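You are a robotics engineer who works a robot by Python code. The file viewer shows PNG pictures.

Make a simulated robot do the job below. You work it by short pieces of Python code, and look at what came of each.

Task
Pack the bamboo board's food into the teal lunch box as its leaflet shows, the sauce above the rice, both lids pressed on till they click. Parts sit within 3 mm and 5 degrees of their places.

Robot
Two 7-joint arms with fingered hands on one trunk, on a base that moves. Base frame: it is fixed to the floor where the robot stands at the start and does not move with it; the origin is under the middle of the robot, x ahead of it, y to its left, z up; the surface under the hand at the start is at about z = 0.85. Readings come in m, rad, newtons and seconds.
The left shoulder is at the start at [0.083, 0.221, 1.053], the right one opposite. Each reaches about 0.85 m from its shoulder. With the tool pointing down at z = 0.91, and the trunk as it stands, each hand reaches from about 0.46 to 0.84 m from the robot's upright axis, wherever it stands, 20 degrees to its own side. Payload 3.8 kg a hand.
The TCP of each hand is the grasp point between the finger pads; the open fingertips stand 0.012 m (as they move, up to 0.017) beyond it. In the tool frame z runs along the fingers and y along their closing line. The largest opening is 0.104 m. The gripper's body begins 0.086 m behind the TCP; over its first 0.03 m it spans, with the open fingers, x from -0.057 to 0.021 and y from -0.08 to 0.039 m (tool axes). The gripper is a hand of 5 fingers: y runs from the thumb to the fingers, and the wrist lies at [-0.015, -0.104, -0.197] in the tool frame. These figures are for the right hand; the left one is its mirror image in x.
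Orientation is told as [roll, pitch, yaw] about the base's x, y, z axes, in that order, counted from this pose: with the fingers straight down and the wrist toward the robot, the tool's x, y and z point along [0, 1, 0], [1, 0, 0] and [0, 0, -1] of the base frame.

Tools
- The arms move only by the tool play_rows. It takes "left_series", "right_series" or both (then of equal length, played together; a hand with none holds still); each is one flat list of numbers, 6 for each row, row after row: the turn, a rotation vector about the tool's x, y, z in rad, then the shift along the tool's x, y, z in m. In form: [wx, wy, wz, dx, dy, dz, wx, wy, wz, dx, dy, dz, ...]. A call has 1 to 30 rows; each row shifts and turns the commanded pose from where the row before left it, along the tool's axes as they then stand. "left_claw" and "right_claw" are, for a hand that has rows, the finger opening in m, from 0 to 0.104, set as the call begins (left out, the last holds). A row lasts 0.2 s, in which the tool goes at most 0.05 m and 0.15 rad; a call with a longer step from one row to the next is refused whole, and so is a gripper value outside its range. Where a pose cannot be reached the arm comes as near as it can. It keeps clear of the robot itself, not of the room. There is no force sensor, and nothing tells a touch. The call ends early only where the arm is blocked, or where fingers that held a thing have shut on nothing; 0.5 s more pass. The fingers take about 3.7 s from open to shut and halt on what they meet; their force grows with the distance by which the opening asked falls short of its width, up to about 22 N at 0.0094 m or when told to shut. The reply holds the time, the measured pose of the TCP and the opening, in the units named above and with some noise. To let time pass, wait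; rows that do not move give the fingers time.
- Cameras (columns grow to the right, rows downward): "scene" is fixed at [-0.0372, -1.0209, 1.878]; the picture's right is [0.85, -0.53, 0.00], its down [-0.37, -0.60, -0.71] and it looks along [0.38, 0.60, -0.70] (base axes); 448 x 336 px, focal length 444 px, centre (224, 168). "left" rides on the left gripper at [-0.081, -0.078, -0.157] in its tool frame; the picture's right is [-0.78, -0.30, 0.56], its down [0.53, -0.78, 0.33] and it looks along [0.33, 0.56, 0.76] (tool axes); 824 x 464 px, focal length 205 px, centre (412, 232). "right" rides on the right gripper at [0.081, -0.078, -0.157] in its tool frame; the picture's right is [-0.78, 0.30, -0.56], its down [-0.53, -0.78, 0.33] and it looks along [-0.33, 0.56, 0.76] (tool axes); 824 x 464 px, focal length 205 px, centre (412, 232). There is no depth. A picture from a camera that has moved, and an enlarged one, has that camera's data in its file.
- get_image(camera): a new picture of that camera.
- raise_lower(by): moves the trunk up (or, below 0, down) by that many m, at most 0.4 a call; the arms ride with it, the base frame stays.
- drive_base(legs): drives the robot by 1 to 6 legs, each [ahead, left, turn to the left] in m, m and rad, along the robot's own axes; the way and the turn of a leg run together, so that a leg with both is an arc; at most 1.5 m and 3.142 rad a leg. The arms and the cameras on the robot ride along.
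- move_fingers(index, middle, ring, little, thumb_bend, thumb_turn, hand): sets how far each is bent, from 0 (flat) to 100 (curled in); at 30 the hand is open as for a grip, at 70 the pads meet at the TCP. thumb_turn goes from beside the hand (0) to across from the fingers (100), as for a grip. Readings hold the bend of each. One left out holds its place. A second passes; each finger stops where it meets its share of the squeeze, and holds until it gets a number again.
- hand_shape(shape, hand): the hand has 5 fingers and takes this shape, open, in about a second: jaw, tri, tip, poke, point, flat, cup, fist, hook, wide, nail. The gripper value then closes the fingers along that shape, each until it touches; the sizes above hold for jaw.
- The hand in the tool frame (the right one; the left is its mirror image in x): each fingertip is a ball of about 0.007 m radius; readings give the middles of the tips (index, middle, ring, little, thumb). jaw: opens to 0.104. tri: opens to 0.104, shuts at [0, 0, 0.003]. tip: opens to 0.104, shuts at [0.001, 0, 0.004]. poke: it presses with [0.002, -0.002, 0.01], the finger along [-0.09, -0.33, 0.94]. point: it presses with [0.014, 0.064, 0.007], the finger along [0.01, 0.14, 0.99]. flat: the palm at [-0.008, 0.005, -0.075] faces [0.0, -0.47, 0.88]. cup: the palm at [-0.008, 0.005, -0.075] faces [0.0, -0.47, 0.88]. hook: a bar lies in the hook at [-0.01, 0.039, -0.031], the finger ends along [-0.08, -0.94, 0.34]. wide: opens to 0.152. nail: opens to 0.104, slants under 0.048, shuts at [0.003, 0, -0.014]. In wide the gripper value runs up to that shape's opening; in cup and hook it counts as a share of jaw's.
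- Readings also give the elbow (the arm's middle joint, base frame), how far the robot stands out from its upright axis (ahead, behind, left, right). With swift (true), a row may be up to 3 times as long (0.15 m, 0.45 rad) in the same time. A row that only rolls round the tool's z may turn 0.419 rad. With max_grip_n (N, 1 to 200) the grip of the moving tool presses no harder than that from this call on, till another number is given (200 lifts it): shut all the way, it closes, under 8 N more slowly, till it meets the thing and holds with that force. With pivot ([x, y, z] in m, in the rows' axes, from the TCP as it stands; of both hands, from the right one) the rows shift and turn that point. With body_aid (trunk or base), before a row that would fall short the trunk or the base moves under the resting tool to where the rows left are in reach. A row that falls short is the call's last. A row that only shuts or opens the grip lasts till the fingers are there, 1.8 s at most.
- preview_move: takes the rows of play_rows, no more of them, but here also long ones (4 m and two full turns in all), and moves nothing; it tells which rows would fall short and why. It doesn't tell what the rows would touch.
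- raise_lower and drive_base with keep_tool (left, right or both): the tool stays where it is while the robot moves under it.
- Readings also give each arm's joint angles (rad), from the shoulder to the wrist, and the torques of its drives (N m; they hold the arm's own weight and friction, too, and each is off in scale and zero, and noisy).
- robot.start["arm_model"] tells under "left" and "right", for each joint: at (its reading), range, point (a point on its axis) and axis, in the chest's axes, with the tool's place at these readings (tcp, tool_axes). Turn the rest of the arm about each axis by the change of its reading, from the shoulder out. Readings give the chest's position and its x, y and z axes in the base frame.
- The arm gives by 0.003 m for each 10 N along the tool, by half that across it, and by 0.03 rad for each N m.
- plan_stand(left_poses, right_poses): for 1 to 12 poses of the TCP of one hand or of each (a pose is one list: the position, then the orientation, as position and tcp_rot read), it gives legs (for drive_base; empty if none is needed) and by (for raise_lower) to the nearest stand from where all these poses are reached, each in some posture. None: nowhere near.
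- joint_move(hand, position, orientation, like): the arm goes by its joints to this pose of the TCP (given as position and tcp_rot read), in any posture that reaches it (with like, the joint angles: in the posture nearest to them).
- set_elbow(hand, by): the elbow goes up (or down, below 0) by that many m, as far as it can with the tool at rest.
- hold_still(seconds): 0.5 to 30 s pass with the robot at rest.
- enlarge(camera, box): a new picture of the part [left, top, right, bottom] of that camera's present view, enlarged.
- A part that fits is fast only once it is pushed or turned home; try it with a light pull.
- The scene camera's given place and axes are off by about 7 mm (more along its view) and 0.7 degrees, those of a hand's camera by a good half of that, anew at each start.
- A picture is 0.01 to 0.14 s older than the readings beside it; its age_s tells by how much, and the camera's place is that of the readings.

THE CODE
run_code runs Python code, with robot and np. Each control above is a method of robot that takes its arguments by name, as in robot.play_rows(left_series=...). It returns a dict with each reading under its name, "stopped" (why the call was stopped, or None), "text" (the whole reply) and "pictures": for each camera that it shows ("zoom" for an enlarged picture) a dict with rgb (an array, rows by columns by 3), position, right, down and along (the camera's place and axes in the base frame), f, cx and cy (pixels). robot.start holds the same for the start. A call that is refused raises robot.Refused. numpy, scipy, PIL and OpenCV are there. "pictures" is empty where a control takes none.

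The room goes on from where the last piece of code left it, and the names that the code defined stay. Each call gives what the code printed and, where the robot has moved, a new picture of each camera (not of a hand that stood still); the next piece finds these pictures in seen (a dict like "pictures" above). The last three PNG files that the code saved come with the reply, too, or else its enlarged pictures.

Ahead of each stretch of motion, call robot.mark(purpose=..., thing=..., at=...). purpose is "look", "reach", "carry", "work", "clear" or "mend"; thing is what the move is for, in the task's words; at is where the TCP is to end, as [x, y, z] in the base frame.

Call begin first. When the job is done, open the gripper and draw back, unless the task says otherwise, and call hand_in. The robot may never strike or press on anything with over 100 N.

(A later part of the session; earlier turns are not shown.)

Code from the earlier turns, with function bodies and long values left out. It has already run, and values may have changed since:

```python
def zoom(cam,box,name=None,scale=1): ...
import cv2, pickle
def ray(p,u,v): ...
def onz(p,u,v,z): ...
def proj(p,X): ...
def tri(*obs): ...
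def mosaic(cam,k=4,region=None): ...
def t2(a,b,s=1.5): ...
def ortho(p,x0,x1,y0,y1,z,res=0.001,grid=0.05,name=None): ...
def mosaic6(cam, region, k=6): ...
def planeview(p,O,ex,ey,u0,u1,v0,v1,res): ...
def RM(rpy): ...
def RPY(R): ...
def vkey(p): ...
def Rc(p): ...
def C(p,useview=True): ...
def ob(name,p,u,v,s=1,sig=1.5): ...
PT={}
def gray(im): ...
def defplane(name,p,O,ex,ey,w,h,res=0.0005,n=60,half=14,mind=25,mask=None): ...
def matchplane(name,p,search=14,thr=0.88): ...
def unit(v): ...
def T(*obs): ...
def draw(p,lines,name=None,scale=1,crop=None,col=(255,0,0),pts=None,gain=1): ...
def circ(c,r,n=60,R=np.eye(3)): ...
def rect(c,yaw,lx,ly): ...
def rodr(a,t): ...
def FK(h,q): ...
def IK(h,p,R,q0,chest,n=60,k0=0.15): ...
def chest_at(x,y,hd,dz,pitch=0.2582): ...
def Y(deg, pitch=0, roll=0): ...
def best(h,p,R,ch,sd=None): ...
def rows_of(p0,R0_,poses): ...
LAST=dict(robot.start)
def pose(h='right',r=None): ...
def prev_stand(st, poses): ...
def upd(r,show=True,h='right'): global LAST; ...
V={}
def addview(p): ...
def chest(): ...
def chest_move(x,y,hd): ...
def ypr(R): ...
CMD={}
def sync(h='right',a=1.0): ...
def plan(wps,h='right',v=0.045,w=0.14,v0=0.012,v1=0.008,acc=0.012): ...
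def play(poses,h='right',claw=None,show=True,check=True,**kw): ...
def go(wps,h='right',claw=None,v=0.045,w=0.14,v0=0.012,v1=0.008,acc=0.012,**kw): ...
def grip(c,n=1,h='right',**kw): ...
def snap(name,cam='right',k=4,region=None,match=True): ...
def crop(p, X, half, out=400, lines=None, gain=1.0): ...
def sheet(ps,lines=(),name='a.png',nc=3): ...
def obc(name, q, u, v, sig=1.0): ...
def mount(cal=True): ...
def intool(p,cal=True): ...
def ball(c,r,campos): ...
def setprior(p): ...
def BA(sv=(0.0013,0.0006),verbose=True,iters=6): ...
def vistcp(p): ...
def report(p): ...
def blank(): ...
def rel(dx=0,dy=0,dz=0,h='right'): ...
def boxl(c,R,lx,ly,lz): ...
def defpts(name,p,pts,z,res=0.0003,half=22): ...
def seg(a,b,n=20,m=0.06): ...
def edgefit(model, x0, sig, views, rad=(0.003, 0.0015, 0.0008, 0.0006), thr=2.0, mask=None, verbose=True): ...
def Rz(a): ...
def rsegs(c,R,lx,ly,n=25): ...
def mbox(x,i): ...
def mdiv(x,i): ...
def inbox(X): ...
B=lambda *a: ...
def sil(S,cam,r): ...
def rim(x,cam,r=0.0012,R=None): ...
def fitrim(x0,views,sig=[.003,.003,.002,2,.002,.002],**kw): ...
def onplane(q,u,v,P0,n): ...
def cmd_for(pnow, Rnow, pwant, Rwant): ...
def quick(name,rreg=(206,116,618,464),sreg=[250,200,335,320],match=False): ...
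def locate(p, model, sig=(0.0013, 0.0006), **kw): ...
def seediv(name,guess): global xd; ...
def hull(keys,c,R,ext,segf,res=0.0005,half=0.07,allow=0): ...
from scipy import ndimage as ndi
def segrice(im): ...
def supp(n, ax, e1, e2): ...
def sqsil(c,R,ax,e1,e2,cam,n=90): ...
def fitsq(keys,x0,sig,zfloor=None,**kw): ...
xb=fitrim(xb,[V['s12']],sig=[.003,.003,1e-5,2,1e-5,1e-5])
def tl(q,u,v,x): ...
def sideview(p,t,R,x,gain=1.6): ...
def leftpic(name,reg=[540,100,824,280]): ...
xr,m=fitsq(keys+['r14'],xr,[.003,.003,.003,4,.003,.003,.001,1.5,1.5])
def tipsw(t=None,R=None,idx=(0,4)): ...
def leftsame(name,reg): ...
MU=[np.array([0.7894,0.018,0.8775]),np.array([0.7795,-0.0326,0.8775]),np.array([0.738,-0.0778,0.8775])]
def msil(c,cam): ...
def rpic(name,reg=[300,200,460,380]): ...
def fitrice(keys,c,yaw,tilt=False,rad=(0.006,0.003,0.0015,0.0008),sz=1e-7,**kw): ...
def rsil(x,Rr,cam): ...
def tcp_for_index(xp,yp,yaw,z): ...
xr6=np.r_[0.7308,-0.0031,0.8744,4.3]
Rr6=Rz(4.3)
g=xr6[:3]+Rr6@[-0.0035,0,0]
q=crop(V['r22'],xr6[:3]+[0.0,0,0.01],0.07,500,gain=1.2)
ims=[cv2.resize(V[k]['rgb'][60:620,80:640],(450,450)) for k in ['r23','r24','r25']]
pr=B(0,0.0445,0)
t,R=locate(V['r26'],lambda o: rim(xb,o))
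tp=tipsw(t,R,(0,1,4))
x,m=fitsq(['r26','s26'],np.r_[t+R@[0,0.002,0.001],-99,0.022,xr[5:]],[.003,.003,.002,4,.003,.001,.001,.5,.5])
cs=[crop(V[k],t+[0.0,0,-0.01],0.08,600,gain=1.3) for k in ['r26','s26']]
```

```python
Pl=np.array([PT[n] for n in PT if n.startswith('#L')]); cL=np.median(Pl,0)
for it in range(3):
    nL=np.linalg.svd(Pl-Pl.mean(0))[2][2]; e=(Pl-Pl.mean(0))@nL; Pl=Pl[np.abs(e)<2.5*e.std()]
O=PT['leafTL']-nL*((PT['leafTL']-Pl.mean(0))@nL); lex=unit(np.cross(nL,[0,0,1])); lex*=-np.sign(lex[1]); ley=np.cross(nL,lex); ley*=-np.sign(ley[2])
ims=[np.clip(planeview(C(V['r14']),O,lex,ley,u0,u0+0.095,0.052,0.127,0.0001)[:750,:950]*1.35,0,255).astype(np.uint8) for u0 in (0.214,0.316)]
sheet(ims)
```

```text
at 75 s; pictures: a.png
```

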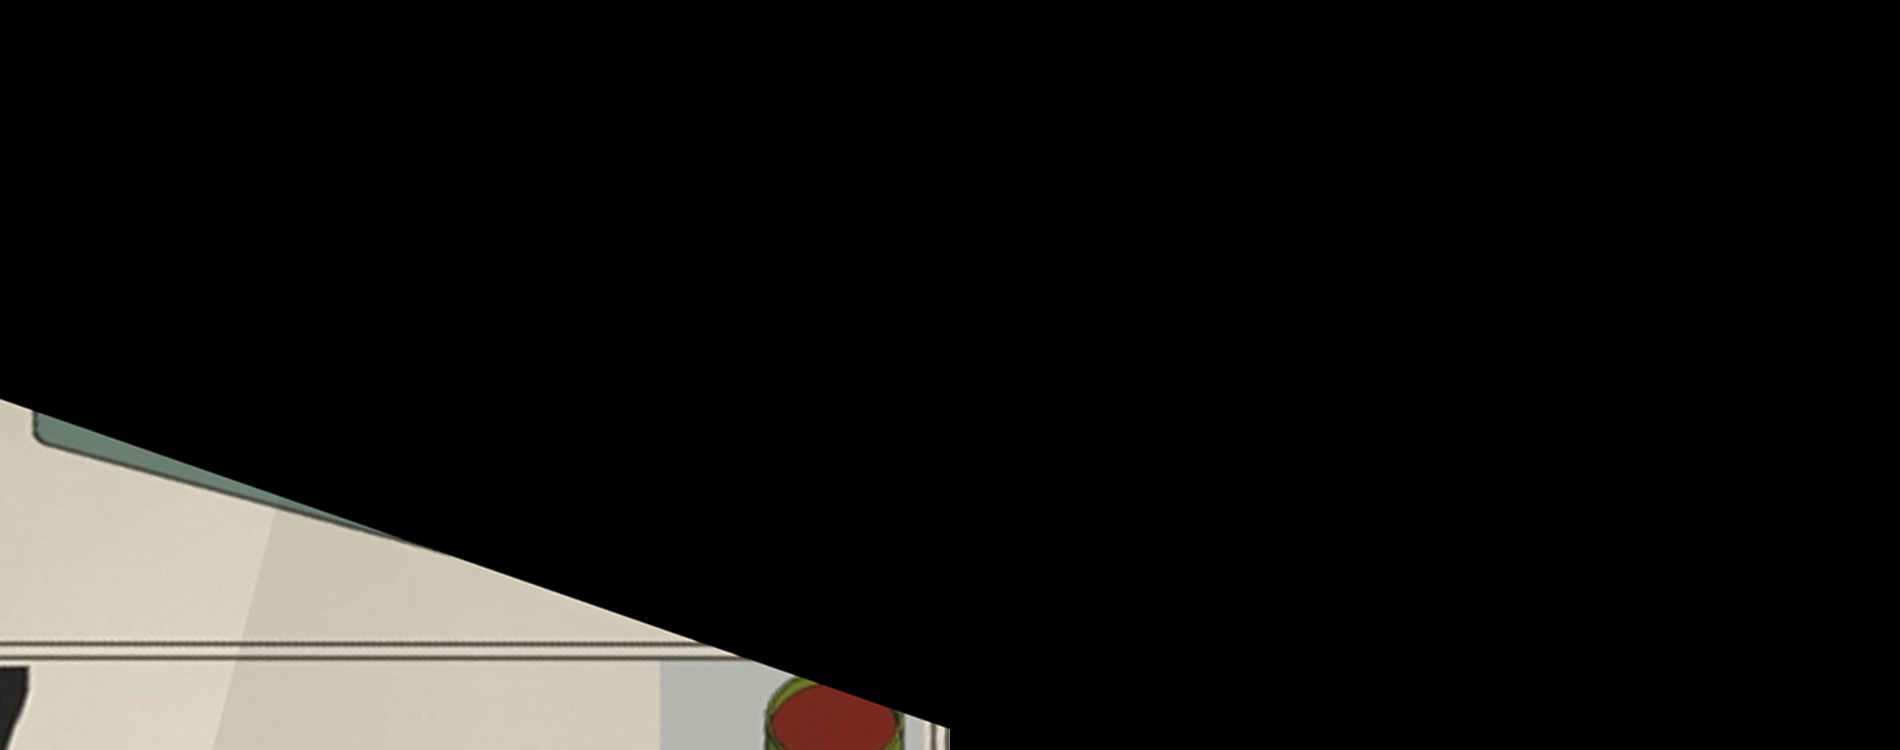

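```python
ims=[np.clip(planeview(C(V['r16']),O,lex,ley,u0,u0+0.09,0.048,0.118,0.0001)[:700,:900]*1.35,0,255).astype(np.uint8) for u0 in (0.214,0.316)]
sheet(ims)
```

```text
at 75 s; pictures: a.png
```

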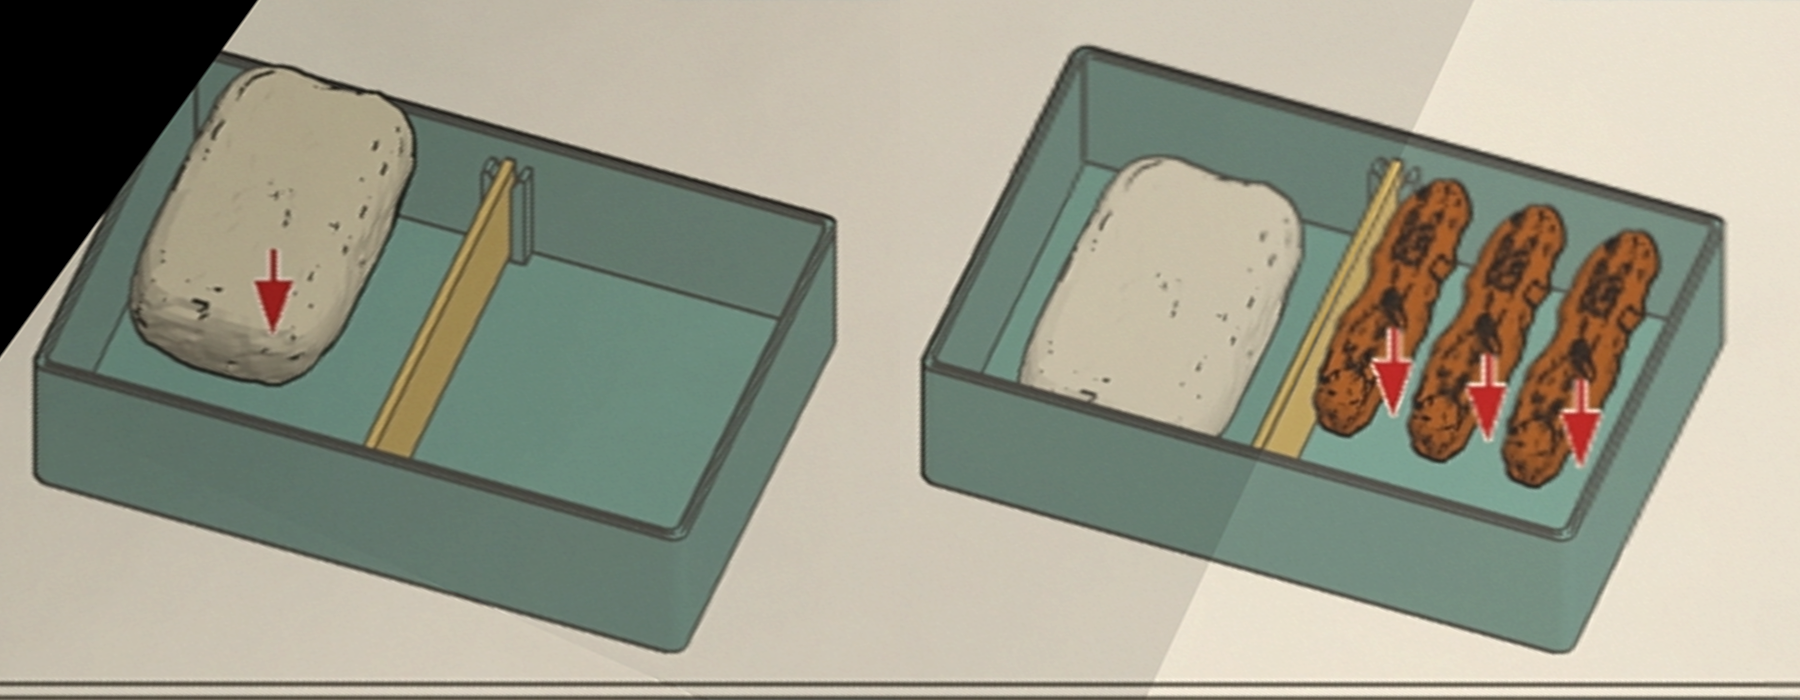

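```python
tgt=B(0.0,0.0440,-0.0045); dlt=tgt-t
go([(CMD['right'][0]+dlt*[1,1,0.4],-100.0),(CMD['right'][0]+dlt,-100.0)],v=0.008,v1=0.003,acc=0.004)
grip(0.0,n=6,max_grip_n=1)
quick('27'); t,R=locate(V['r27'],lambda o: rim(xb,o))
tp=tipsw(t,R,(0,1,4)); print([(inbox(a)*1000).round(1) for a in tp])
cs=[crop(V[k],t+[0.0,0,-0.01],0.08,500,gain=1.3) for k in ['r27','s27']]; sheet(cs)
```

```text
t 76.7 stopped: None | pos [0.4515, -0.5262, 0.891] rpy [  0.1  -0.3 -99.9] w 0.0432
   q [0.515, 2.161, -1.623, 1.806, 1.096, -0.71, 2.29] tau [-0.47, 11.26, 2.17, -3.01, -0.4, -0.37, 0.06] elbow [0.2984, -0.3285, 1.3622] base [0.1682, 0.1386, 0.346] chest [0.1541, 0.1316, 1.2407]
   rows 4 meas-cmd mm [-0.7 -0.3  0.9] deg [ 0.13 -0.29  0.11]
t 78.4 stopped: None | pos [0.4515, -0.5262, 0.891] rpy [  0.   -0.3 -99.9] w 0.0455
   q [0.515, 2.161, -1.623, 1.806, 1.096, -0.71, 2.29] tau [-0.36, 10.86, 2.41, -3.04, -0.36, -0.44, 0.02] elbow [0.2984, -0.3285, 1.3622] base [0.1682, 0.1386, 0.346] chest [0.1541, 0.1317, 1.2407]
   rows 6 meas-cmd mm [-0.7 -0.3  0.9] deg [ 0.13 -0.29  0.  ]
   bend [52.0, 52.0, 97.0, 98.0, 54.0, 100.0] tips [[0.0086, 0.0304, 0.0032], [-0.0091, 0.0305, 0.0026], [-0.0256, -0.0077, -0.0576], [-0.0362, -0.0081, -0.0632], [0.0002, -0.0299, 0.0037]]
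fit n [91] of [120] median mm 0.04
seen tcp [ 0.4523 -0.5261  0.892 ] [-99.94  -0.24   0.03] | minus cmd [ 0.1 -0.2  1.9] [ 0.06 -0.24  0.03]
[array([ 7.5, 14.4, -6.8]), array([-10.2,  14.5,  -6.2]), array([ 0.1, 74.8, -7.6])]
at 78 s; pictures: scene, right, z.png, a.png
```

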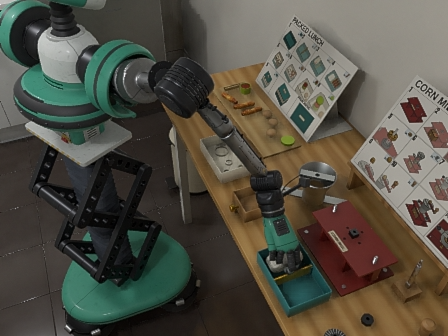

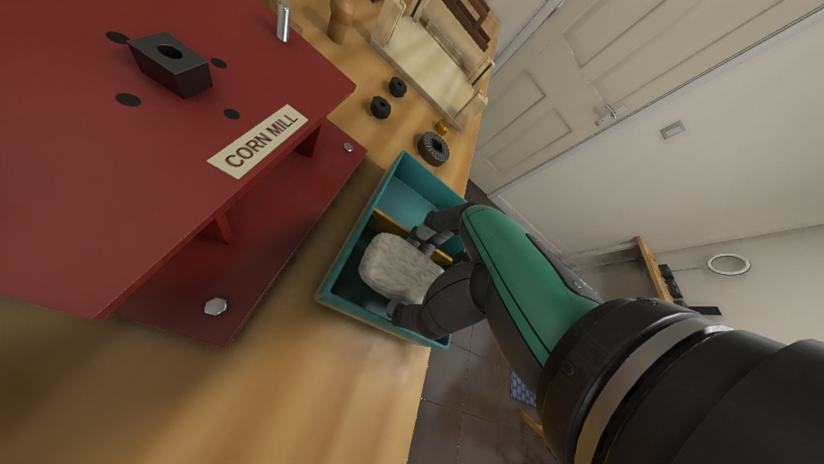

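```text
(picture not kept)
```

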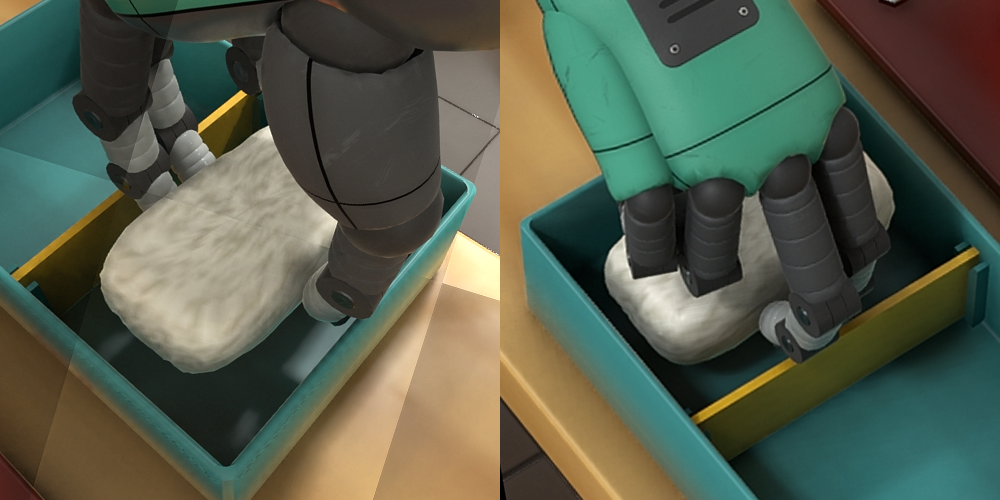

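```python
robot.mark(purpose='clear',thing='rice',at=[0.453,-0.526,0.94])
CMDp=CMD['right'][0]+Rz(xb[3])@[0.001,-0.0005,0]
try: play([(CMDp,CMD['right'][1])]*5,claw=0.052,check=False)
except Exception as e: print(e)
print(LAST['right_fingertips'])
quick('28'); t,R=locate(V['r28'],lambda o: rim(xb,o))
tp=tipsw(t,R,(0,1,4)); print([(inbox(a)*1000).round(1) for a in tp])
cs=[crop(V[k],t+[0.0,0,-0.01],0.08,500,gain=1.3) for k in ['r28','s28']]; sheet(cs)
```

```text
t 79.8 stopped: None | pos [0.452, -0.5262, 0.8911] rpy [  0.1  -0.3 -99.9] w 0.0506
   q [0.515, 2.159, -1.62, 1.801, 1.101, -0.714, 2.283] tau [-0.17, 9.76, 2.42, -2.44, -0.21, -0.25, 0.02] elbow [0.2945, -0.3295, 1.3629] base [0.1682, 0.1385, 0.346] chest [0.154, 0.1317, 1.2407]
   rows 5 meas-cmd mm [-1.2  0.4  1. ] deg [ 0.13 -0.29  0.11]
[[0.009, 0.0322, 0.0033], [-0.0092, 0.0316, 0.0022], [-0.0256, -0.0077, -0.0576], [-0.0362, -0.0081, -0.0632], [0.0003, -0.0338, 0.0034]]
fit n [88] of [120] median mm 0.04
seen tcp [ 0.4536 -0.5282  0.8924] [-99.92  -0.26   0.04] | minus cmd [ 0.4 -1.6  2.3] [ 0.08 -0.26  0.04]
[array([ 9.5, 10.6, -6.4]), array([-8.7, 11.5, -5.4]), array([ 1.8, 76.8, -6.9])]
at 80 s; pictures: scene, right, z.png, a.png
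```

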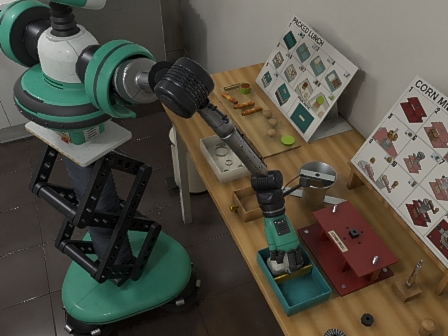

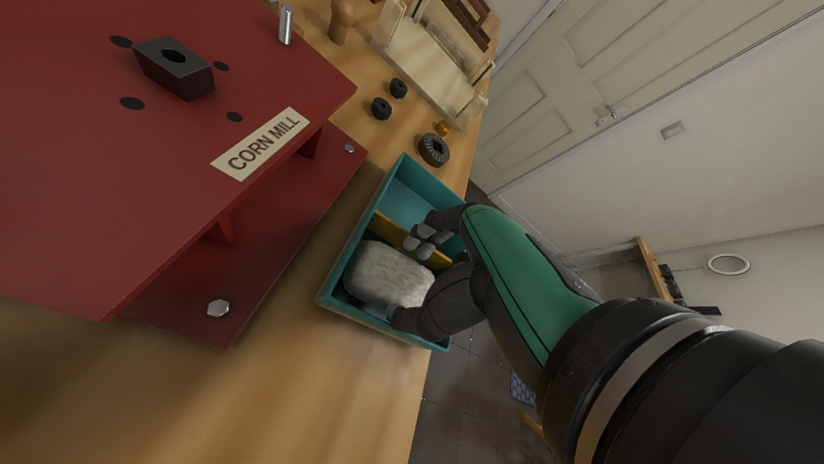

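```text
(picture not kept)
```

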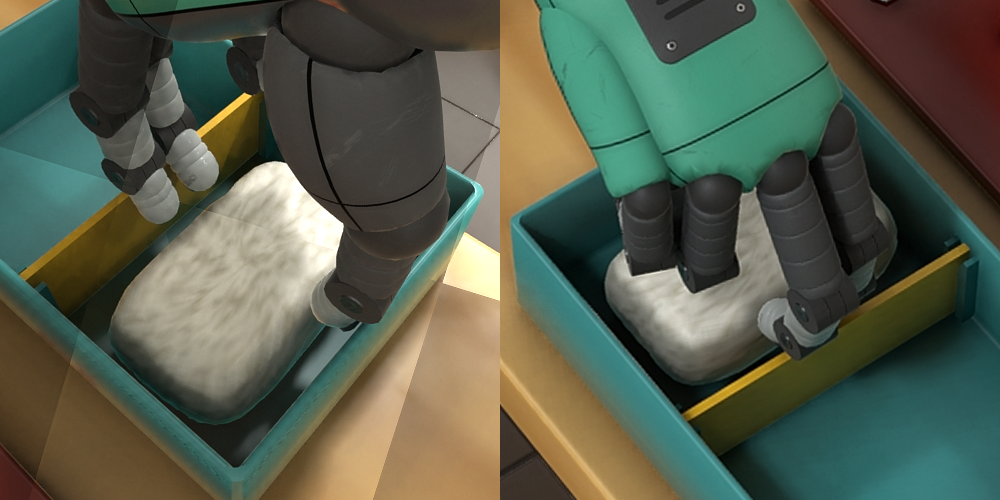

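```python
def refit(name,x0=None,**kw):
    x0=np.array(xb if x0 is None else x0); cam=C(V[name])['position']
    y=edgefit(lambda x,i: rim(np.r_[x[0],x[1],x0[2],x[2],x0[4:]],cam),x0[[0,1,3]],[.004,.004,3],[V[name]],**kw); return np.r_[y[0],y[1],x0[2],y[2],x0[4:]]
xb=refit('s28'); print(xb); t,R=locate(V['r28'],lambda o: rim(xb,o))
zF=0.8537
x,Rr=fitrice(['r28','s28'],np.r_[B(0,0.044,0)[:2],xr[2]-0.8615+zF],-99,rad=(0.004,0.002,0.001,0.0008)); print(x,inbox(x[:3])*1000,x[3]-xb[3]+90)
x2,Rr2=fitrice(['r28','s28'],x[:3],x[3],rad=(0.002,0.001,0.0008),sz=0.002); print(x2,inbox(x2[:3])*1000,x2[3]-xb[3]+90)
cs=[crop(V[k],x[:3],0.07,500,gain=1.3) for k in ['r28','s28']]; sheet([draw(q,[[rsil(x,Rr,q['position'])],rim(xb,q['position'])]) for q in cs])
```

```text
fit n [98] of [120] median mm 0.06
[ 0.4461 -0.5689  0.8957 -9.1162  0.1169  0.1771]
fit n [89] of [120] median mm 0.05
seen tcp [ 0.4538 -0.5266  0.8924] [-99.93  -0.26   0.04] | minus cmd [ 0.6 -0.   2.3] [ 0.07 -0.26  0.04]
fit n [60, 52] of [90, 90] median mm 0.23
[  0.4543  -0.5252   0.8666 -96.7405   0.       0.    ] [  1.1916  44.4421 -29.1627] 2.3756491423219472
fit n [62, 53] of [90, 90] median mm 0.22
[  0.4543  -0.5253   0.866  -97.2312   0.       0.    ] [  1.1599  44.4037 -29.7111] 1.8849395530256032
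at 80 s; pictures: a.png
```

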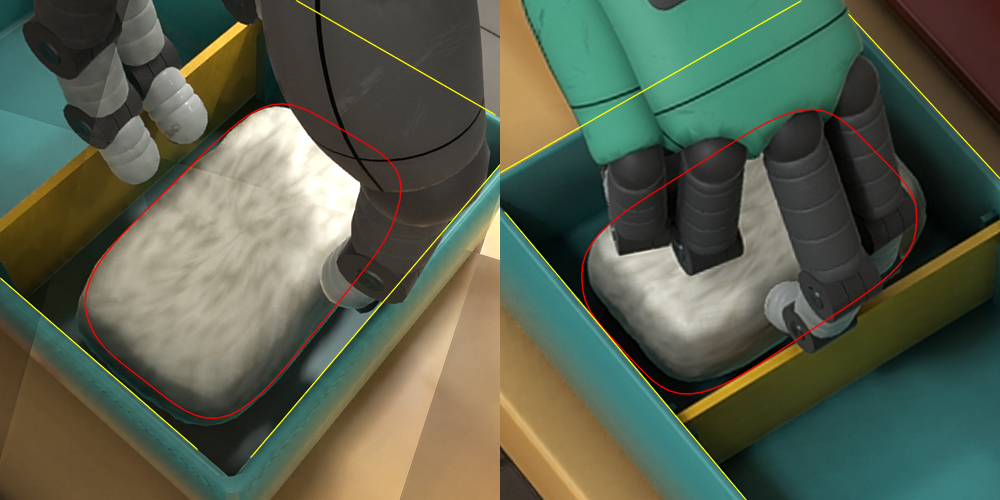

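```python
def visbox(P,cam,mg=0.0025):
    Rb=Rz(xb[3]); Q=(P-xb[:3])@Rb; c=(cam-xb[:3])@Rb; D=c-Q
    E=Q+D*(np.maximum(0,-Q[:,2])/D[:,2])[:,None]; ok=(np.abs(E[:,0])<0.057-mg)&(np.abs(E[:,1])<0.087-mg)
    F=Q+D*(np.maximum(0,-0.010-Q[:,2])/D[:,2])[:,None]; ok&=(F[:,1]*np.sign(Q[:,1])>0.0015+mg)
    return ok|(Q[:,2]>0)
def handcaps(t,R,rd=None):
    f=np.array((rd or LAST)['right_fingertips']); W=lambda a: t+R@np.array(a)
    mcp=[[0.013,0.03,-0.07],[-0.009,0.035,-0.072],[-0.028,0.028,-0.07],[-0.046,0.018,-0.072]]; caps=[]
    for i in range(4):
        if f[i][2]>-0.03: pip=[f[i][0]*0.5+mcp[i][0]*0.5,(0.022 if i==0 else 0.034)+0.6*f[i][1],-0.035]; dip=f[i]+[0,0.008 if i==0 else 0.014,-0.012]
        else: pip=[mcp[i][0],mcp[i][1]-0.003,[-0.03,-0.029,-0.033,-0.044][i]]; dip=f[i]+[0,0.006,0.016]
        caps+=[(mcp[i],pip,0.0105),(pip,dip,0.0105),(dip,f[i],0.009)]
    ip=f[4]+[0,-0.009,-0.021]; caps+=[(f[4],ip,0.0105),(ip,[0.003,-0.042,-0.05],0.012),([0.003,-0.042,-0.055],[0.005,-0.04,-0.1],0.018),([-0.04,0.01,-0.085],[0.005,0.025,-0.085],0.02),([-0.04,-0.02,-0.11],[0.005,-0.02,-0.11],0.025)]
    return [(W(a),W(b),r) for a,b,r in caps]
def vishand(P,cam,caps):
    D=P-cam; Ln=np.linalg.norm(D,axis=1); D=D/Ln[:,None]; ok=np.ones(len(P),bool)
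    for a,b,r in caps:
        S=seg(a,b,12,0)-cam; pr_=D@S.T; d2=(S**2).sum(1)[None]-pr_**2; ok&=~((d2<r*r)&(pr_<Ln[:,None]+0.02)).any(1)
    return ok
def mk(keys,caps=None,box=True):
    cams=[C(V[k])['position'] for k in keys]
    return lambda i,P,uv: (visbox(P,cams[i]) if box else True)&(vishand(P,cams[i],caps) if caps else np.ones(len(P),bool))
ks=['r28','s28']; mm=mk(ks,handcaps(t,R))
for x0 in (0.002,0.005):
    x,Rr=fitrice(ks,np.r_[B(x0,0.044,0)[:2],xr[2]-0.8615+zF],-99,rad=(0.002,0.0015,0.001,0.0008),mask=mm,thr=1.2); print(inbox(x[:3])*1000,x[3]-xb[3]+90)
cs=[crop(V[k],x[:3],0.06,600,gain=1.8) for k in ks]; sheet([draw(q,[[rsil(x,Rr,q['position'])]]) for q in cs])
```

```text
fit n [48, 20] of [90, 90] median mm 0.26
[  3.3397  44.8253 -29.1627] 2.5055933215795676
fit n [43, 31] of [90, 90] median mm 0.26
[  5.2072  45.4808 -29.1627] 0.9788130566752926
at 80 s; pictures: a.png
```

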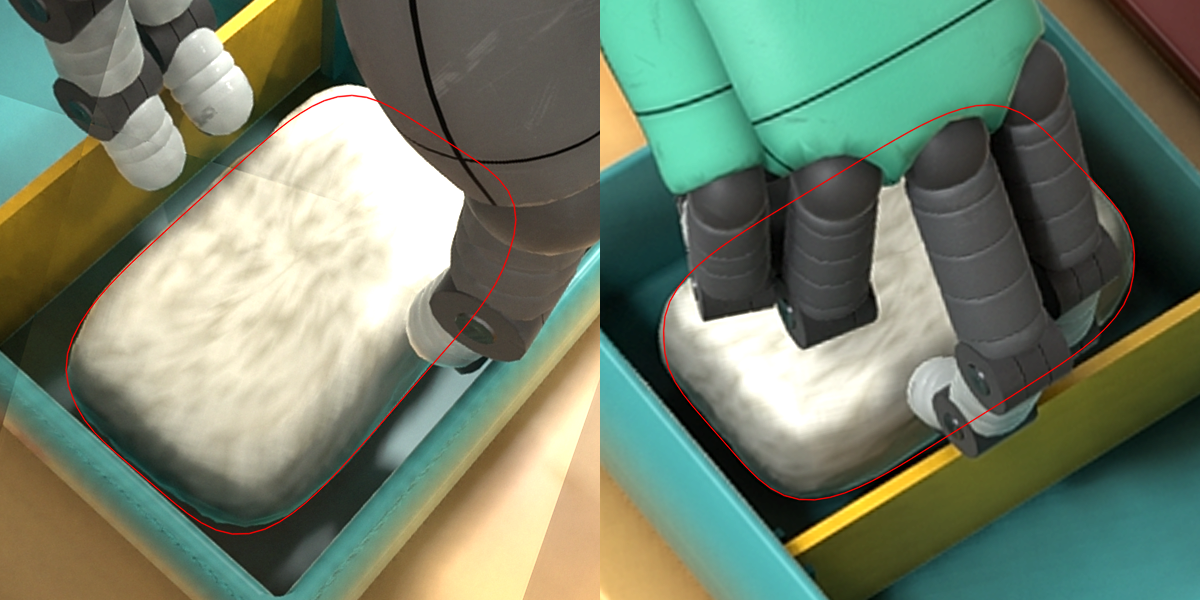

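```python
def anchor(t,R,a=1.0):
    # set my copy of the commanded pose to the seen one
    CMD['right']=(CMD['right'][0]+a*(t-CMD['right'][0]),CMD['right'][1])
anchor(t,R,0.7)
go([(B(0.002,0.043,0.015),None),(B(0.035,0.045,0.04),(-99.1,0,5))],v=0.025,claw=0.045,max_grip_n=200)
robot.mark(purpose='mend',thing='rice',at=list(B(0.043,0.045,-0.01)))
upd(robot.hand_shape(shape='poke',hand='right'),False); print(LAST['right_fingertips'],LAST['right_bend'])
quick('29'); xb=refit('s29'); print(xb); t,R=locate(V['r29'],lambda o: rim(xb,o)); print('tool z in box',Rz(xb[3]).T@R[:,2])
ks=['r29','s29']; mm=mk(ks,handcaps(t,R))
x,Rr=fitrice(ks,np.r_[B(0.004,0.045,0)[:2],0.8675],-98,rad=(0.002,0.0015,0.001,0.0008),mask=mm,thr=1.2,sz=0.002); print(inbox(x[:3])*1000,x[3]-xb[3]+90)
cs=[crop(V[k],x[:3]+[0,0,0.015],0.075,600,gain=1.6) for k in ks]; sheet([draw(q,[[rsil(x,Rr,q['position'])]]) for q in cs])
```

```text
t 81.1 stopped: None | pos [0.488, -0.5312, 0.9376] rpy [  4.9  -0.2 -99.1] w 0.0433
   q [0.536, 2.243, -1.539, 1.82, 1.155, -0.71, 2.222] tau [0.35, 10.49, 2.79, -2.91, -0.42, -0.34, 0.0] elbow [0.2844, -0.317, 1.379] base [0.1683, 0.1386, 0.346] chest [0.154, 0.1319, 1.2407]
   rows 4 meas-cmd mm [ 0.2 -1.2  1.9] deg [-0.02 -0.17 -0.07]
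[[0.002, 0.0056, 0.0049], [-0.0087, -0.0035, -0.0409], [-0.0252, -0.0075, -0.0511], [-0.039, -0.009, -0.056], [0.0103, -0.0001, -0.0388]] [66.0, 90.0, 93.0, 92.0, 100.0, 96.0]
fit n [107] of [120] median mm 0.10
[ 0.4463 -0.5684  0.8957 -9.2279  0.1169  0.1771]
fit n [90] of [120] median mm 0.04
seen tcp [ 0.488  -0.5308  0.9371] [-99.13  -0.19   5.17] | minus cmd [ 0.2 -0.8  1.3] [-0.03 -0.19  0.17]
tool z in box [ 0.09   -0.0032 -0.9959]
fit n [26, 73] of [90, 90] median mm 0.23
[  5.0475  45.7555 -28.6547] 1.878574257443944
at 83 s; pictures: scene, right, z.png, a.png
```

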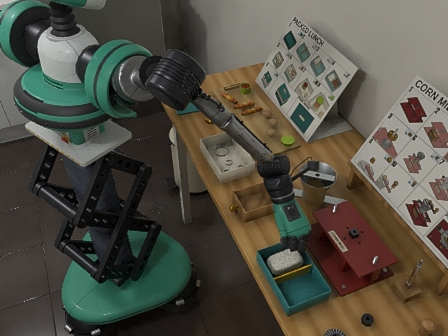

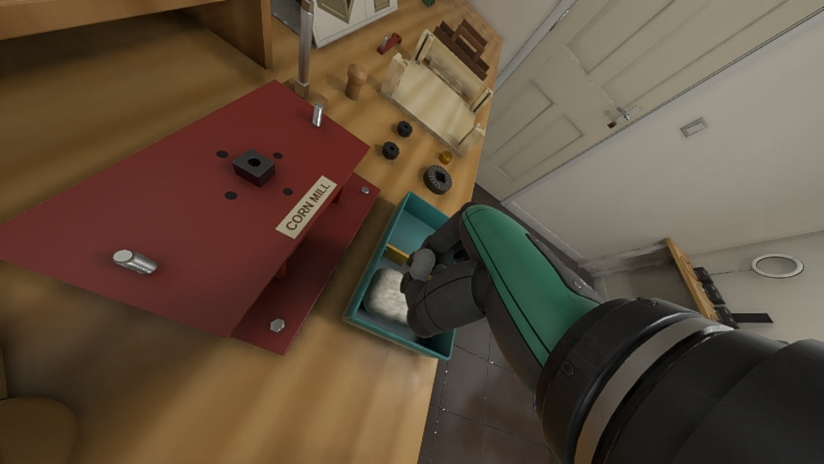

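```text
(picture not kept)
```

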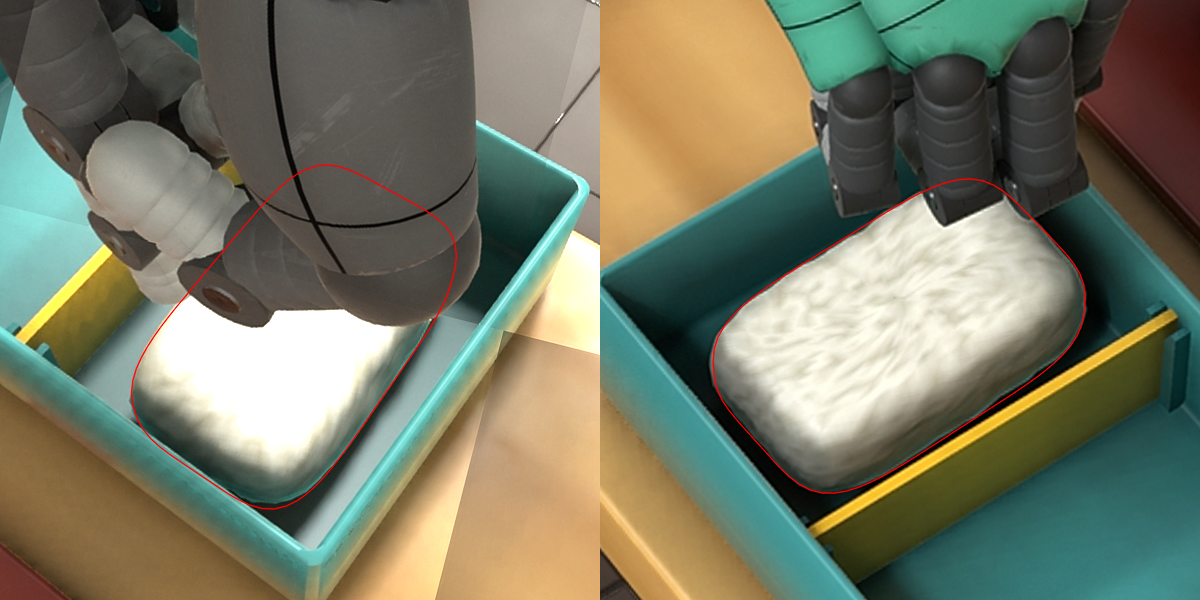

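```python
def at_tip(X,o,i=0):
    Rt=Y(*o); return (np.array(X)-Rt@np.array(LAST['right_fingertips'][i]),o)
anchor(t,R)
o=(-99.2,0,11)
go([at_tip(B(0.049,0.0455,0.008),o),at_tip(B(0.049,0.0455,-0.007),o)],v=0.012,v1=0.004)
go([at_tip(B(0.0488,0.0455,-0.011),o),at_tip(B(0.047,0.0453,-0.0145),o),at_tip(B(0.0448,0.045,-0.015),o)],v=0.002)
def seerice(name,x0):
    global xb,t,R
    quick(name); xb=refit('s'+name); print(xb); t,R=locate(V['r'+name],lambda o: rim(xb,o)); print('tip',inbox(tipsw(t,R)[0])*1000)
    ks=['r'+name,'s'+name]; mm=mk(ks,handcaps(t,R))
    x,Rr=fitrice(ks,np.r_[B(x0,0.0455,0)[:2],0.8672],-98,rad=(0.003,0.0015,0.001,0.0008),mask=mm,thr=1.2); print('rice',inbox(x[:3])*1000,x[3]-xb[3]+90)
    cs=[crop(V[k],x[:3]+[0,0,0.005],0.065,500,gain=1.5) for k in ks]; sheet([draw(q,[[rsil(x,Rr,q['position'])]]) for q in cs])
seerice('30',0.002)
```

```text
t 84.1 stopped: None | pos [0.5008, -0.5237, 0.89] rpy [ 11.1  -0.1 -99.1] w 0.0001
   q [0.604, 2.135, -1.642, 1.801, 0.897, -0.665, 2.512] tau [0.28, 9.92, 2.74, -2.85, -0.37, -0.43, 0.03] elbow [0.2932, -0.3328, 1.3482] base [0.1683, 0.1386, 0.346] chest [0.1541, 0.1318, 1.2407]
   rows 5 meas-cmd mm [ 0.8  1.6 -3.1] deg [ 0.14 -0.06  0.12]
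t 86.0 stopped: None | pos [0.4944, -0.5282, 0.8817] rpy [ 11.1  -0.1 -99.1] w 0.0001
   q [0.609, 2.112, -1.677, 1.778, 0.867, -0.644, 2.541] tau [-0.19, 9.74, 1.83, -2.24, -0.21, -0.32, -0.04] elbow [0.2924, -0.3361, 1.3459] base [0.1683, 0.1385, 0.346] chest [0.154, 0.1321, 1.2407]
   rows 8 meas-cmd mm [-0.6  1.4 -1.2] deg [ 0.14 -0.06  0.06]
fit n [100] of [120] median mm 0.08
[ 0.4462 -0.5684  0.8957 -9.2152  0.1169  0.1771]
fit n [84] of [120] median mm 0.02
seen tcp [ 0.4954 -0.5285  0.8822] [-99.11  -0.05  11.11] | minus cmd [ 0.4  1.1 -0.7] [ 0.09 -0.05  0.11]
tip [ 44.8138  46.2112 -16.4129]
fit n [3, 18] of [90, 90] median mm 0.14
rice [ -2.9065  43.7282 -28.5137] -1.6090501539378579
at 86 s; pictures: scene, right, z.png, a.png
```

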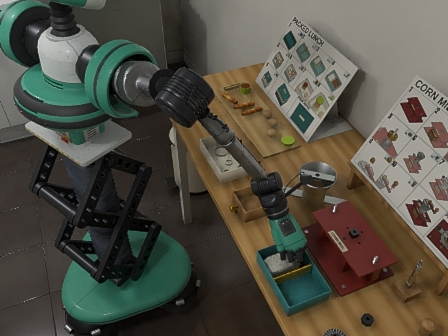

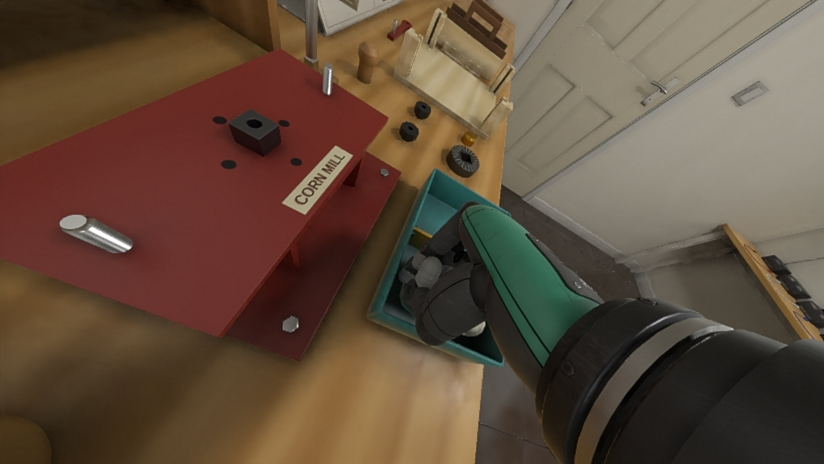

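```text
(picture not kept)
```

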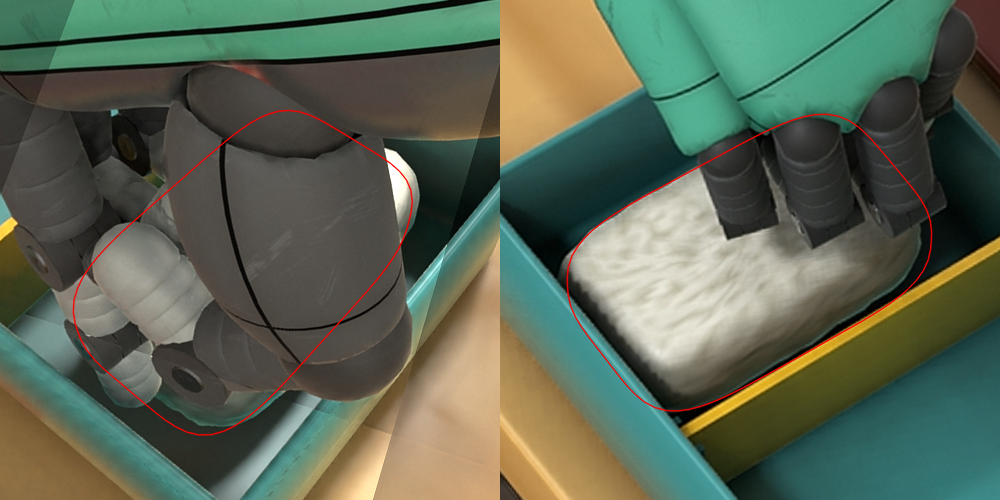

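```python
anchor(t,R)
go([at_tip(B(0.046,0.046,-0.005),o),at_tip(B(0.046,0.046,0.035),(-99.2,0,5))],v=0.015,v0=0.003,acc=0.004)
seerice('31',0.0)
```

```text
t 87.7 stopped: None | pos [0.4955, -0.5289, 0.9319] rpy [  5.   -0.1 -99.1] w 0.0001
   q [0.529, 2.217, -1.518, 1.799, 1.164, -0.726, 2.224] tau [-0.08, 9.96, 2.8, -2.94, -0.44, -0.23, 0.03] elbow [0.2909, -0.3228, 1.377] base [0.1683, 0.1386, 0.346] chest [0.1541, 0.1319, 1.2407]
   rows 6 meas-cmd mm [-1.3  0.1 -2. ] deg [ 0.14 -0.06  0.04]
fit n [115] of [120] median mm 0.10
[ 0.4462 -0.5684  0.8957 -9.2092  0.1169  0.1771]
fit n [89] of [120] median mm 0.04
seen tcp [ 0.4972 -0.5295  0.9335] [-99.19  -0.11   5.14] | minus cmd [ 0.3 -0.6 -0.4] [ 0.01 -0.11  0.14]
tip [47.3185 44.8928 35.0709]
fit n [11, 41] of [90, 90] median mm 0.15
rice [  0.357   44.8989 -28.5137] 0.671598594519395
at 88 s; pictures: scene, right, z.png, a.png
```

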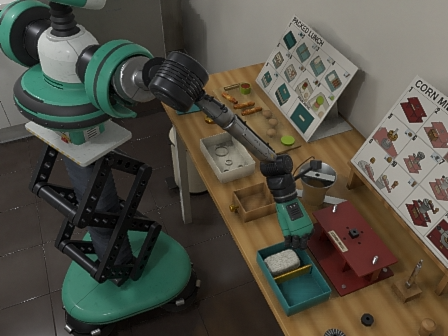

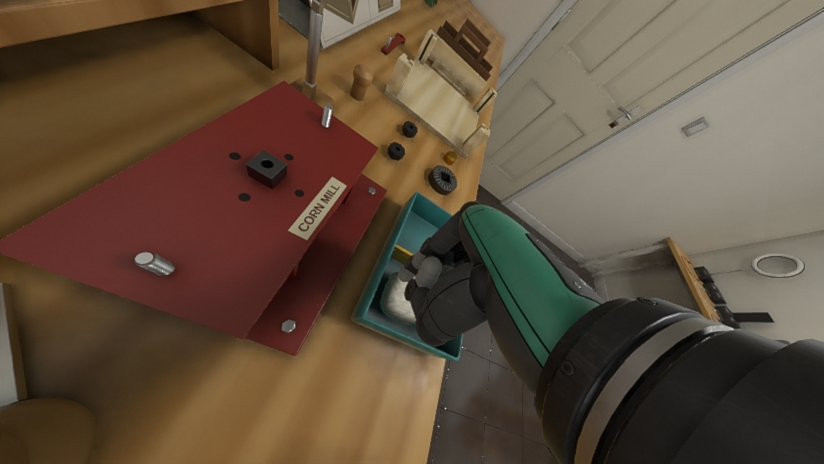

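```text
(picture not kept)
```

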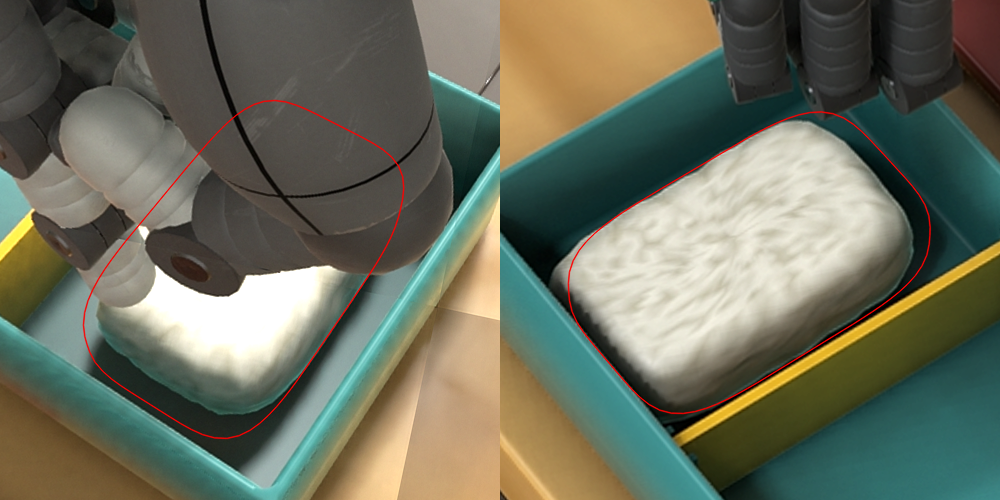

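```python
def maskfit(name):
    # rice pose from its pale outline in the scene picture
    q=crop(V['s'+name],B(0,0.045,-0.028),0.07,400); im=cv2.GaussianBlur(q['rgb'],(0,0),0.7).astype(float)+1
    m=(im[...,0]/im[...,1]>0.72)&(im[...,2]/im[...,1]>0.6)&(im[...,1]>35); lab,n=ndi.label(m); m=lab==lab[200,200]
    best_=None
    for x_ in np.arange(-8,8.1,1):
        for y_ in np.arange(41,50,1):
            S=rsil(np.r_[B(x_/1000,y_/1000,0)[:2],0.8672],Rz(xb[3]-90),q['position']); M=np.zeros((400,400),np.uint8); cv2.fillPoly(M,[proj(q,S).astype(np.int32)],1); s=(m&(M>0)).sum()
            if best_ is None or s>best_[0]: best_=(s,x_,y_)
    return best_[1]/1000,best_[2]/1000
def ricepose(name,show=True):
    x0=maskfit(name); ks=['r'+name,'s'+name]; mm=mk(ks,handcaps(t,R))
    x,Rr=fitrice(ks,np.r_[B(*x0,0)[:2],0.8672],-98,rad=(0.002,0.0015,0.001,0.0008),mask=mm,thr=1.2); print('guess',x0,'rice',inbox(x[:3])*1000,x[3]-xb[3]+90)
    cs=[crop(V[k],x[:3]+[0,0,0.005],0.065,450,gain=1.5) for k in ks]; sheet([draw(q,[[rsil(x,Rr,q['position'])]]) for q in cs])
ricepose('31')
th=np.linspace(0,np.pi/2,200); N=np.stack([np.cos(th),0*th,np.sin(th)],1); Pb=supp(N,np.array([0.0463,0.0277,0.0181]),4.6,3.3)+0.007*N
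for z in range(-8,-20,-1): print(z,round(np.interp((z+28.5)/1000,Pb[:,2],Pb[:,0])*1000,1),end='; ')
```

```text
fit n [25, 53] of [90, 90] median mm 0.26
guess (np.float64(-0.004), np.float64(0.045)) rice [ -5.5993  44.7531 -28.5137] 0.9081407678062732
-8 41.7; -9 43.7; -10 45.3; -11 46.6; -12 47.8; -13 48.8; -14 49.6; -15 50.3; -16 50.9; -17 51.4; -18 51.9; -19 52.2;
at 88 s; pictures: a.png
```

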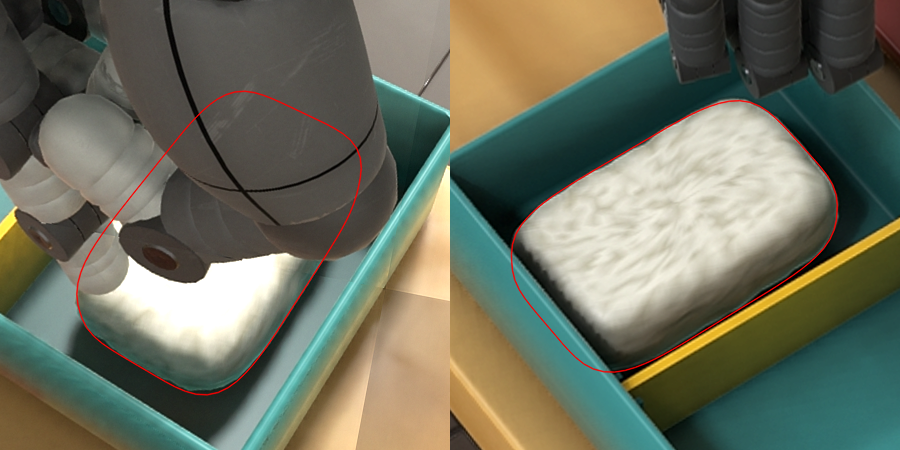

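```python
anchor(t,R); o=(-99.2,0,-3)
go([at_tip(B(0.0,0.045,0.025),(-99.2,0,1)),at_tip(B(-0.0478,0.045,0.008),o),at_tip(B(-0.0482,0.045,-0.004),o)],v=0.025,v1=0.003,acc=0.008)
def tipcheck(name,idx=(0,)):
    global t,R
    snap('r'+name,region=(206,116,618,464),match=False); t,R=locate(V['r'+name],lambda o: rim(xb,o),verbose=False); print('tips',[(inbox(a)*1000).round(1) for a in tipsw(t,R,idx)]); blank()
tipcheck('32'); anchor(t,R)
go([at_tip(B(-0.0492,0.045,-0.008),o),at_tip(B(-0.049,0.045,-0.0135),o)],v=0.002)
quick('33'); xb=refit('s33'); print(xb); t,R=locate(V['r33'],lambda o: rim(xb,o)); print('tip',inbox(tipsw(t,R)[0])*1000); ricepose('33')
```

```text
t 89.4 stopped: None | pos [0.4013, -0.5144, 0.8923] rpy [ -2.8   0.1 -99.1] w 0.0001
   q [0.511, 2.241, -1.712, 1.922, 1.014, -0.67, 2.334] tau [-1.51, 10.11, 1.64, -2.57, -0.26, -0.54, 0.01] elbow [0.2823, -0.3199, 1.3803] base [0.1683, 0.1385, 0.346] chest [0.1542, 0.1315, 1.2407]
   rows 7 meas-cmd mm [-2.  -0.2 -2.6] deg [0.14 0.11 0.25]
seen tcp [ 0.4018 -0.5129  0.8937] [-99.11   0.06  -2.74] | minus cmd [-1.5  1.3 -1.2] [0.09 0.06 0.26]
tips [array([-49.9,  46.1,  -5.2])]
t 90.6 stopped: None | pos [0.4017, -0.5153, 0.8864] rpy [ -2.9   0.1 -99.1] w 0.0001
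   q [0.515, 2.218, -1.721, 1.902, 1.004, -0.668, 2.344] tau [-0.66, 9.23, 1.79, -2.69, -0.32, -0.15, 0.07] elbow [0.2854, -0.3222, 1.3764] base [0.1682, 0.1386, 0.346] chest [0.1538, 0.1321, 1.2407]
   rows 5 meas-cmd mm [-0.8 -1.2  1. ] deg [0.14 0.11 0.14]
fit n [95] of [120] median mm 0.05
[ 0.4461 -0.5683  0.8957 -9.1557  0.1169  0.1771]
fit n [107] of [120] median mm 0.04
seen tcp [ 0.4021 -0.5144  0.8875] [-99.04   0.09  -2.82] | minus cmd [-0.4 -0.3  2.1] [0.16 0.09 0.18]
tip [-50.002   46.1745 -11.7379]
fit n [57, 27] of [90, 90] median mm 0.20
guess (np.float64(0.004), np.float64(0.046)) rice [  2.2136  45.038  -28.5137] 0.7354893651240388
at 91 s; pictures: scene, right, z.png, a.png
```

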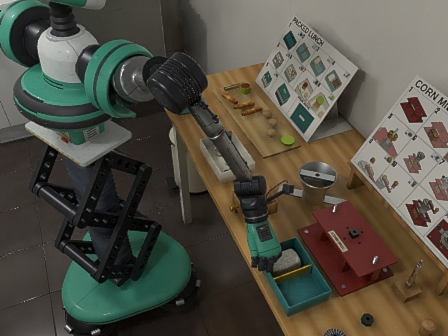

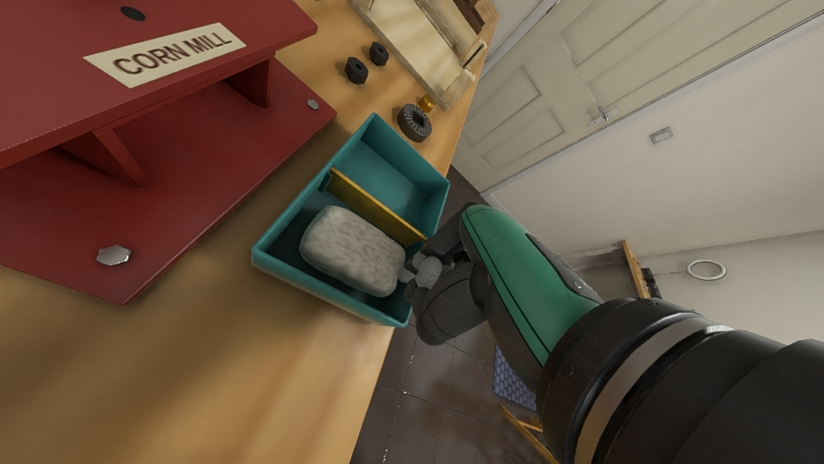

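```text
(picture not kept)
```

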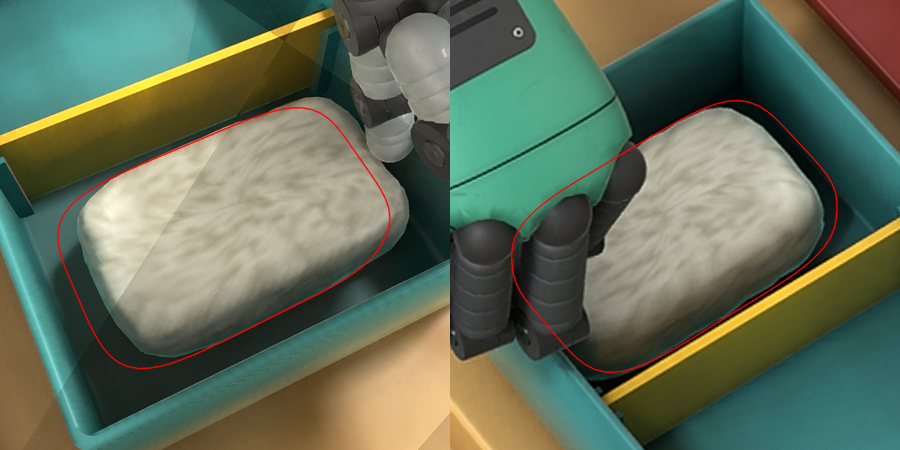

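```python
def edgescore(curves,views,mask=None):
    s=0
    for i,(P,p) in enumerate(zip(curves,views)):
        pc=C(p); uv=proj(pc,P); tg=np.gradient(uv,axis=0); nn=np.stack([-tg[:,1],tg[:,0]],1); nn/=np.linalg.norm(nn,axis=1)[:,None]+1e-9
        k=(0.0009*pc['f']/((P-pc['position'])@pc['along']))[:,None]; g=lambda G: np.sqrt(cv2.remap(p['rgb'],(G[None,:,0]-0.5).astype(np.float32),(G[None,:,1]-0.5).astype(np.float32),cv2.INTER_LINEAR)[0].astype(float))
        e=np.clip((g(uv+k*nn)-g(uv-k*nn))[:,0],-3,3); e=e*np.sign(((uv.mean(0)-uv)*nn).sum(1)); s+=(e*(mask(i,P,uv) if mask else 1)).sum()
    return s
def ricepose(name,ks=None):
    ks=ks or ['r'+name,'s'+name]; mm=mk(ks,handcaps(t,R)); vs=[V[k] for k in ks]; cams=[C(p)['position'] for p in vs]
    g=max([(edgescore([rsil(np.r_[B(a/1000,b/1000,0)[:2],0.8672],Rz(xb[3]-89),c) for c in cams],vs,mm),a/1000,b/1000) for a in np.arange(-8,8.1,1) for b in np.arange(42,48.1,1.5)])
    x,Rr=fitrice(ks,np.r_[B(*g[1:],0)[:2],0.8672],-98,rad=(0.0015,0.001,0.0008),mask=mm,thr=1.2); print('rice',(inbox(x[:3])*1000).round(1),round(x[3]-xb[3]+90,1))
    cs=[crop(V[k],x[:3]+[0,0,0.005],0.065,450,gain=1.5) for k in ks]; sheet([draw(q,[[rsil(x,Rr,q['position'])]]) for q in cs]); return inbox(x[:3])
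e=ricepose('33')
if -0.005<e[0]<-0.001:
    go([(CMD['right'][0]+Rz(xb[3])@[-e[0]-0.0005,0,0],None)],v=0.001)
    quick('34'); xb=refit('s34'); t,R=locate(V['r34'],lambda o: rim(xb,o)); print('tip',inbox(tipsw(t,R)[0])*1000); ricepose('34')
```

```text
fit n [72, 26] of [90, 90] median mm 0.25
rice [ -3.6  45.  -28.5] 0.6
t 92.0 stopped: None | pos [0.4051, -0.5158, 0.8872] rpy [ -2.8   0.1 -99.1] w 0.0001
   q [0.515, 2.211, -1.716, 1.895, 1.011, -0.672, 2.339] tau [-1.14, 9.5, 1.77, -2.63, -0.27, -0.35, 0.03] elbow [0.2859, -0.3225, 1.3737] base [0.1683, 0.1386, 0.346] chest [0.1539, 0.1319, 1.2407]
   rows 4 meas-cmd mm [-0.5 -1.2  1.8] deg [0.14 0.11 0.25]
fit n [93] of [120] median mm 0.05
fit n [108] of [120] median mm 0.06
seen tcp [ 0.4053 -0.5155  0.8854] [-99.03  -0.31  -2.45] | minus cmd [-0.3 -1.   0.1] [ 0.17 -0.31  0.55]
tip [-46.7308  45.507  -13.7693]
fit n [76, 27] of [90, 90] median mm 0.23
rice [ -0.3  44.7 -28.5] 1.6
at 92 s; pictures: scene, right, z.png, a.png
```

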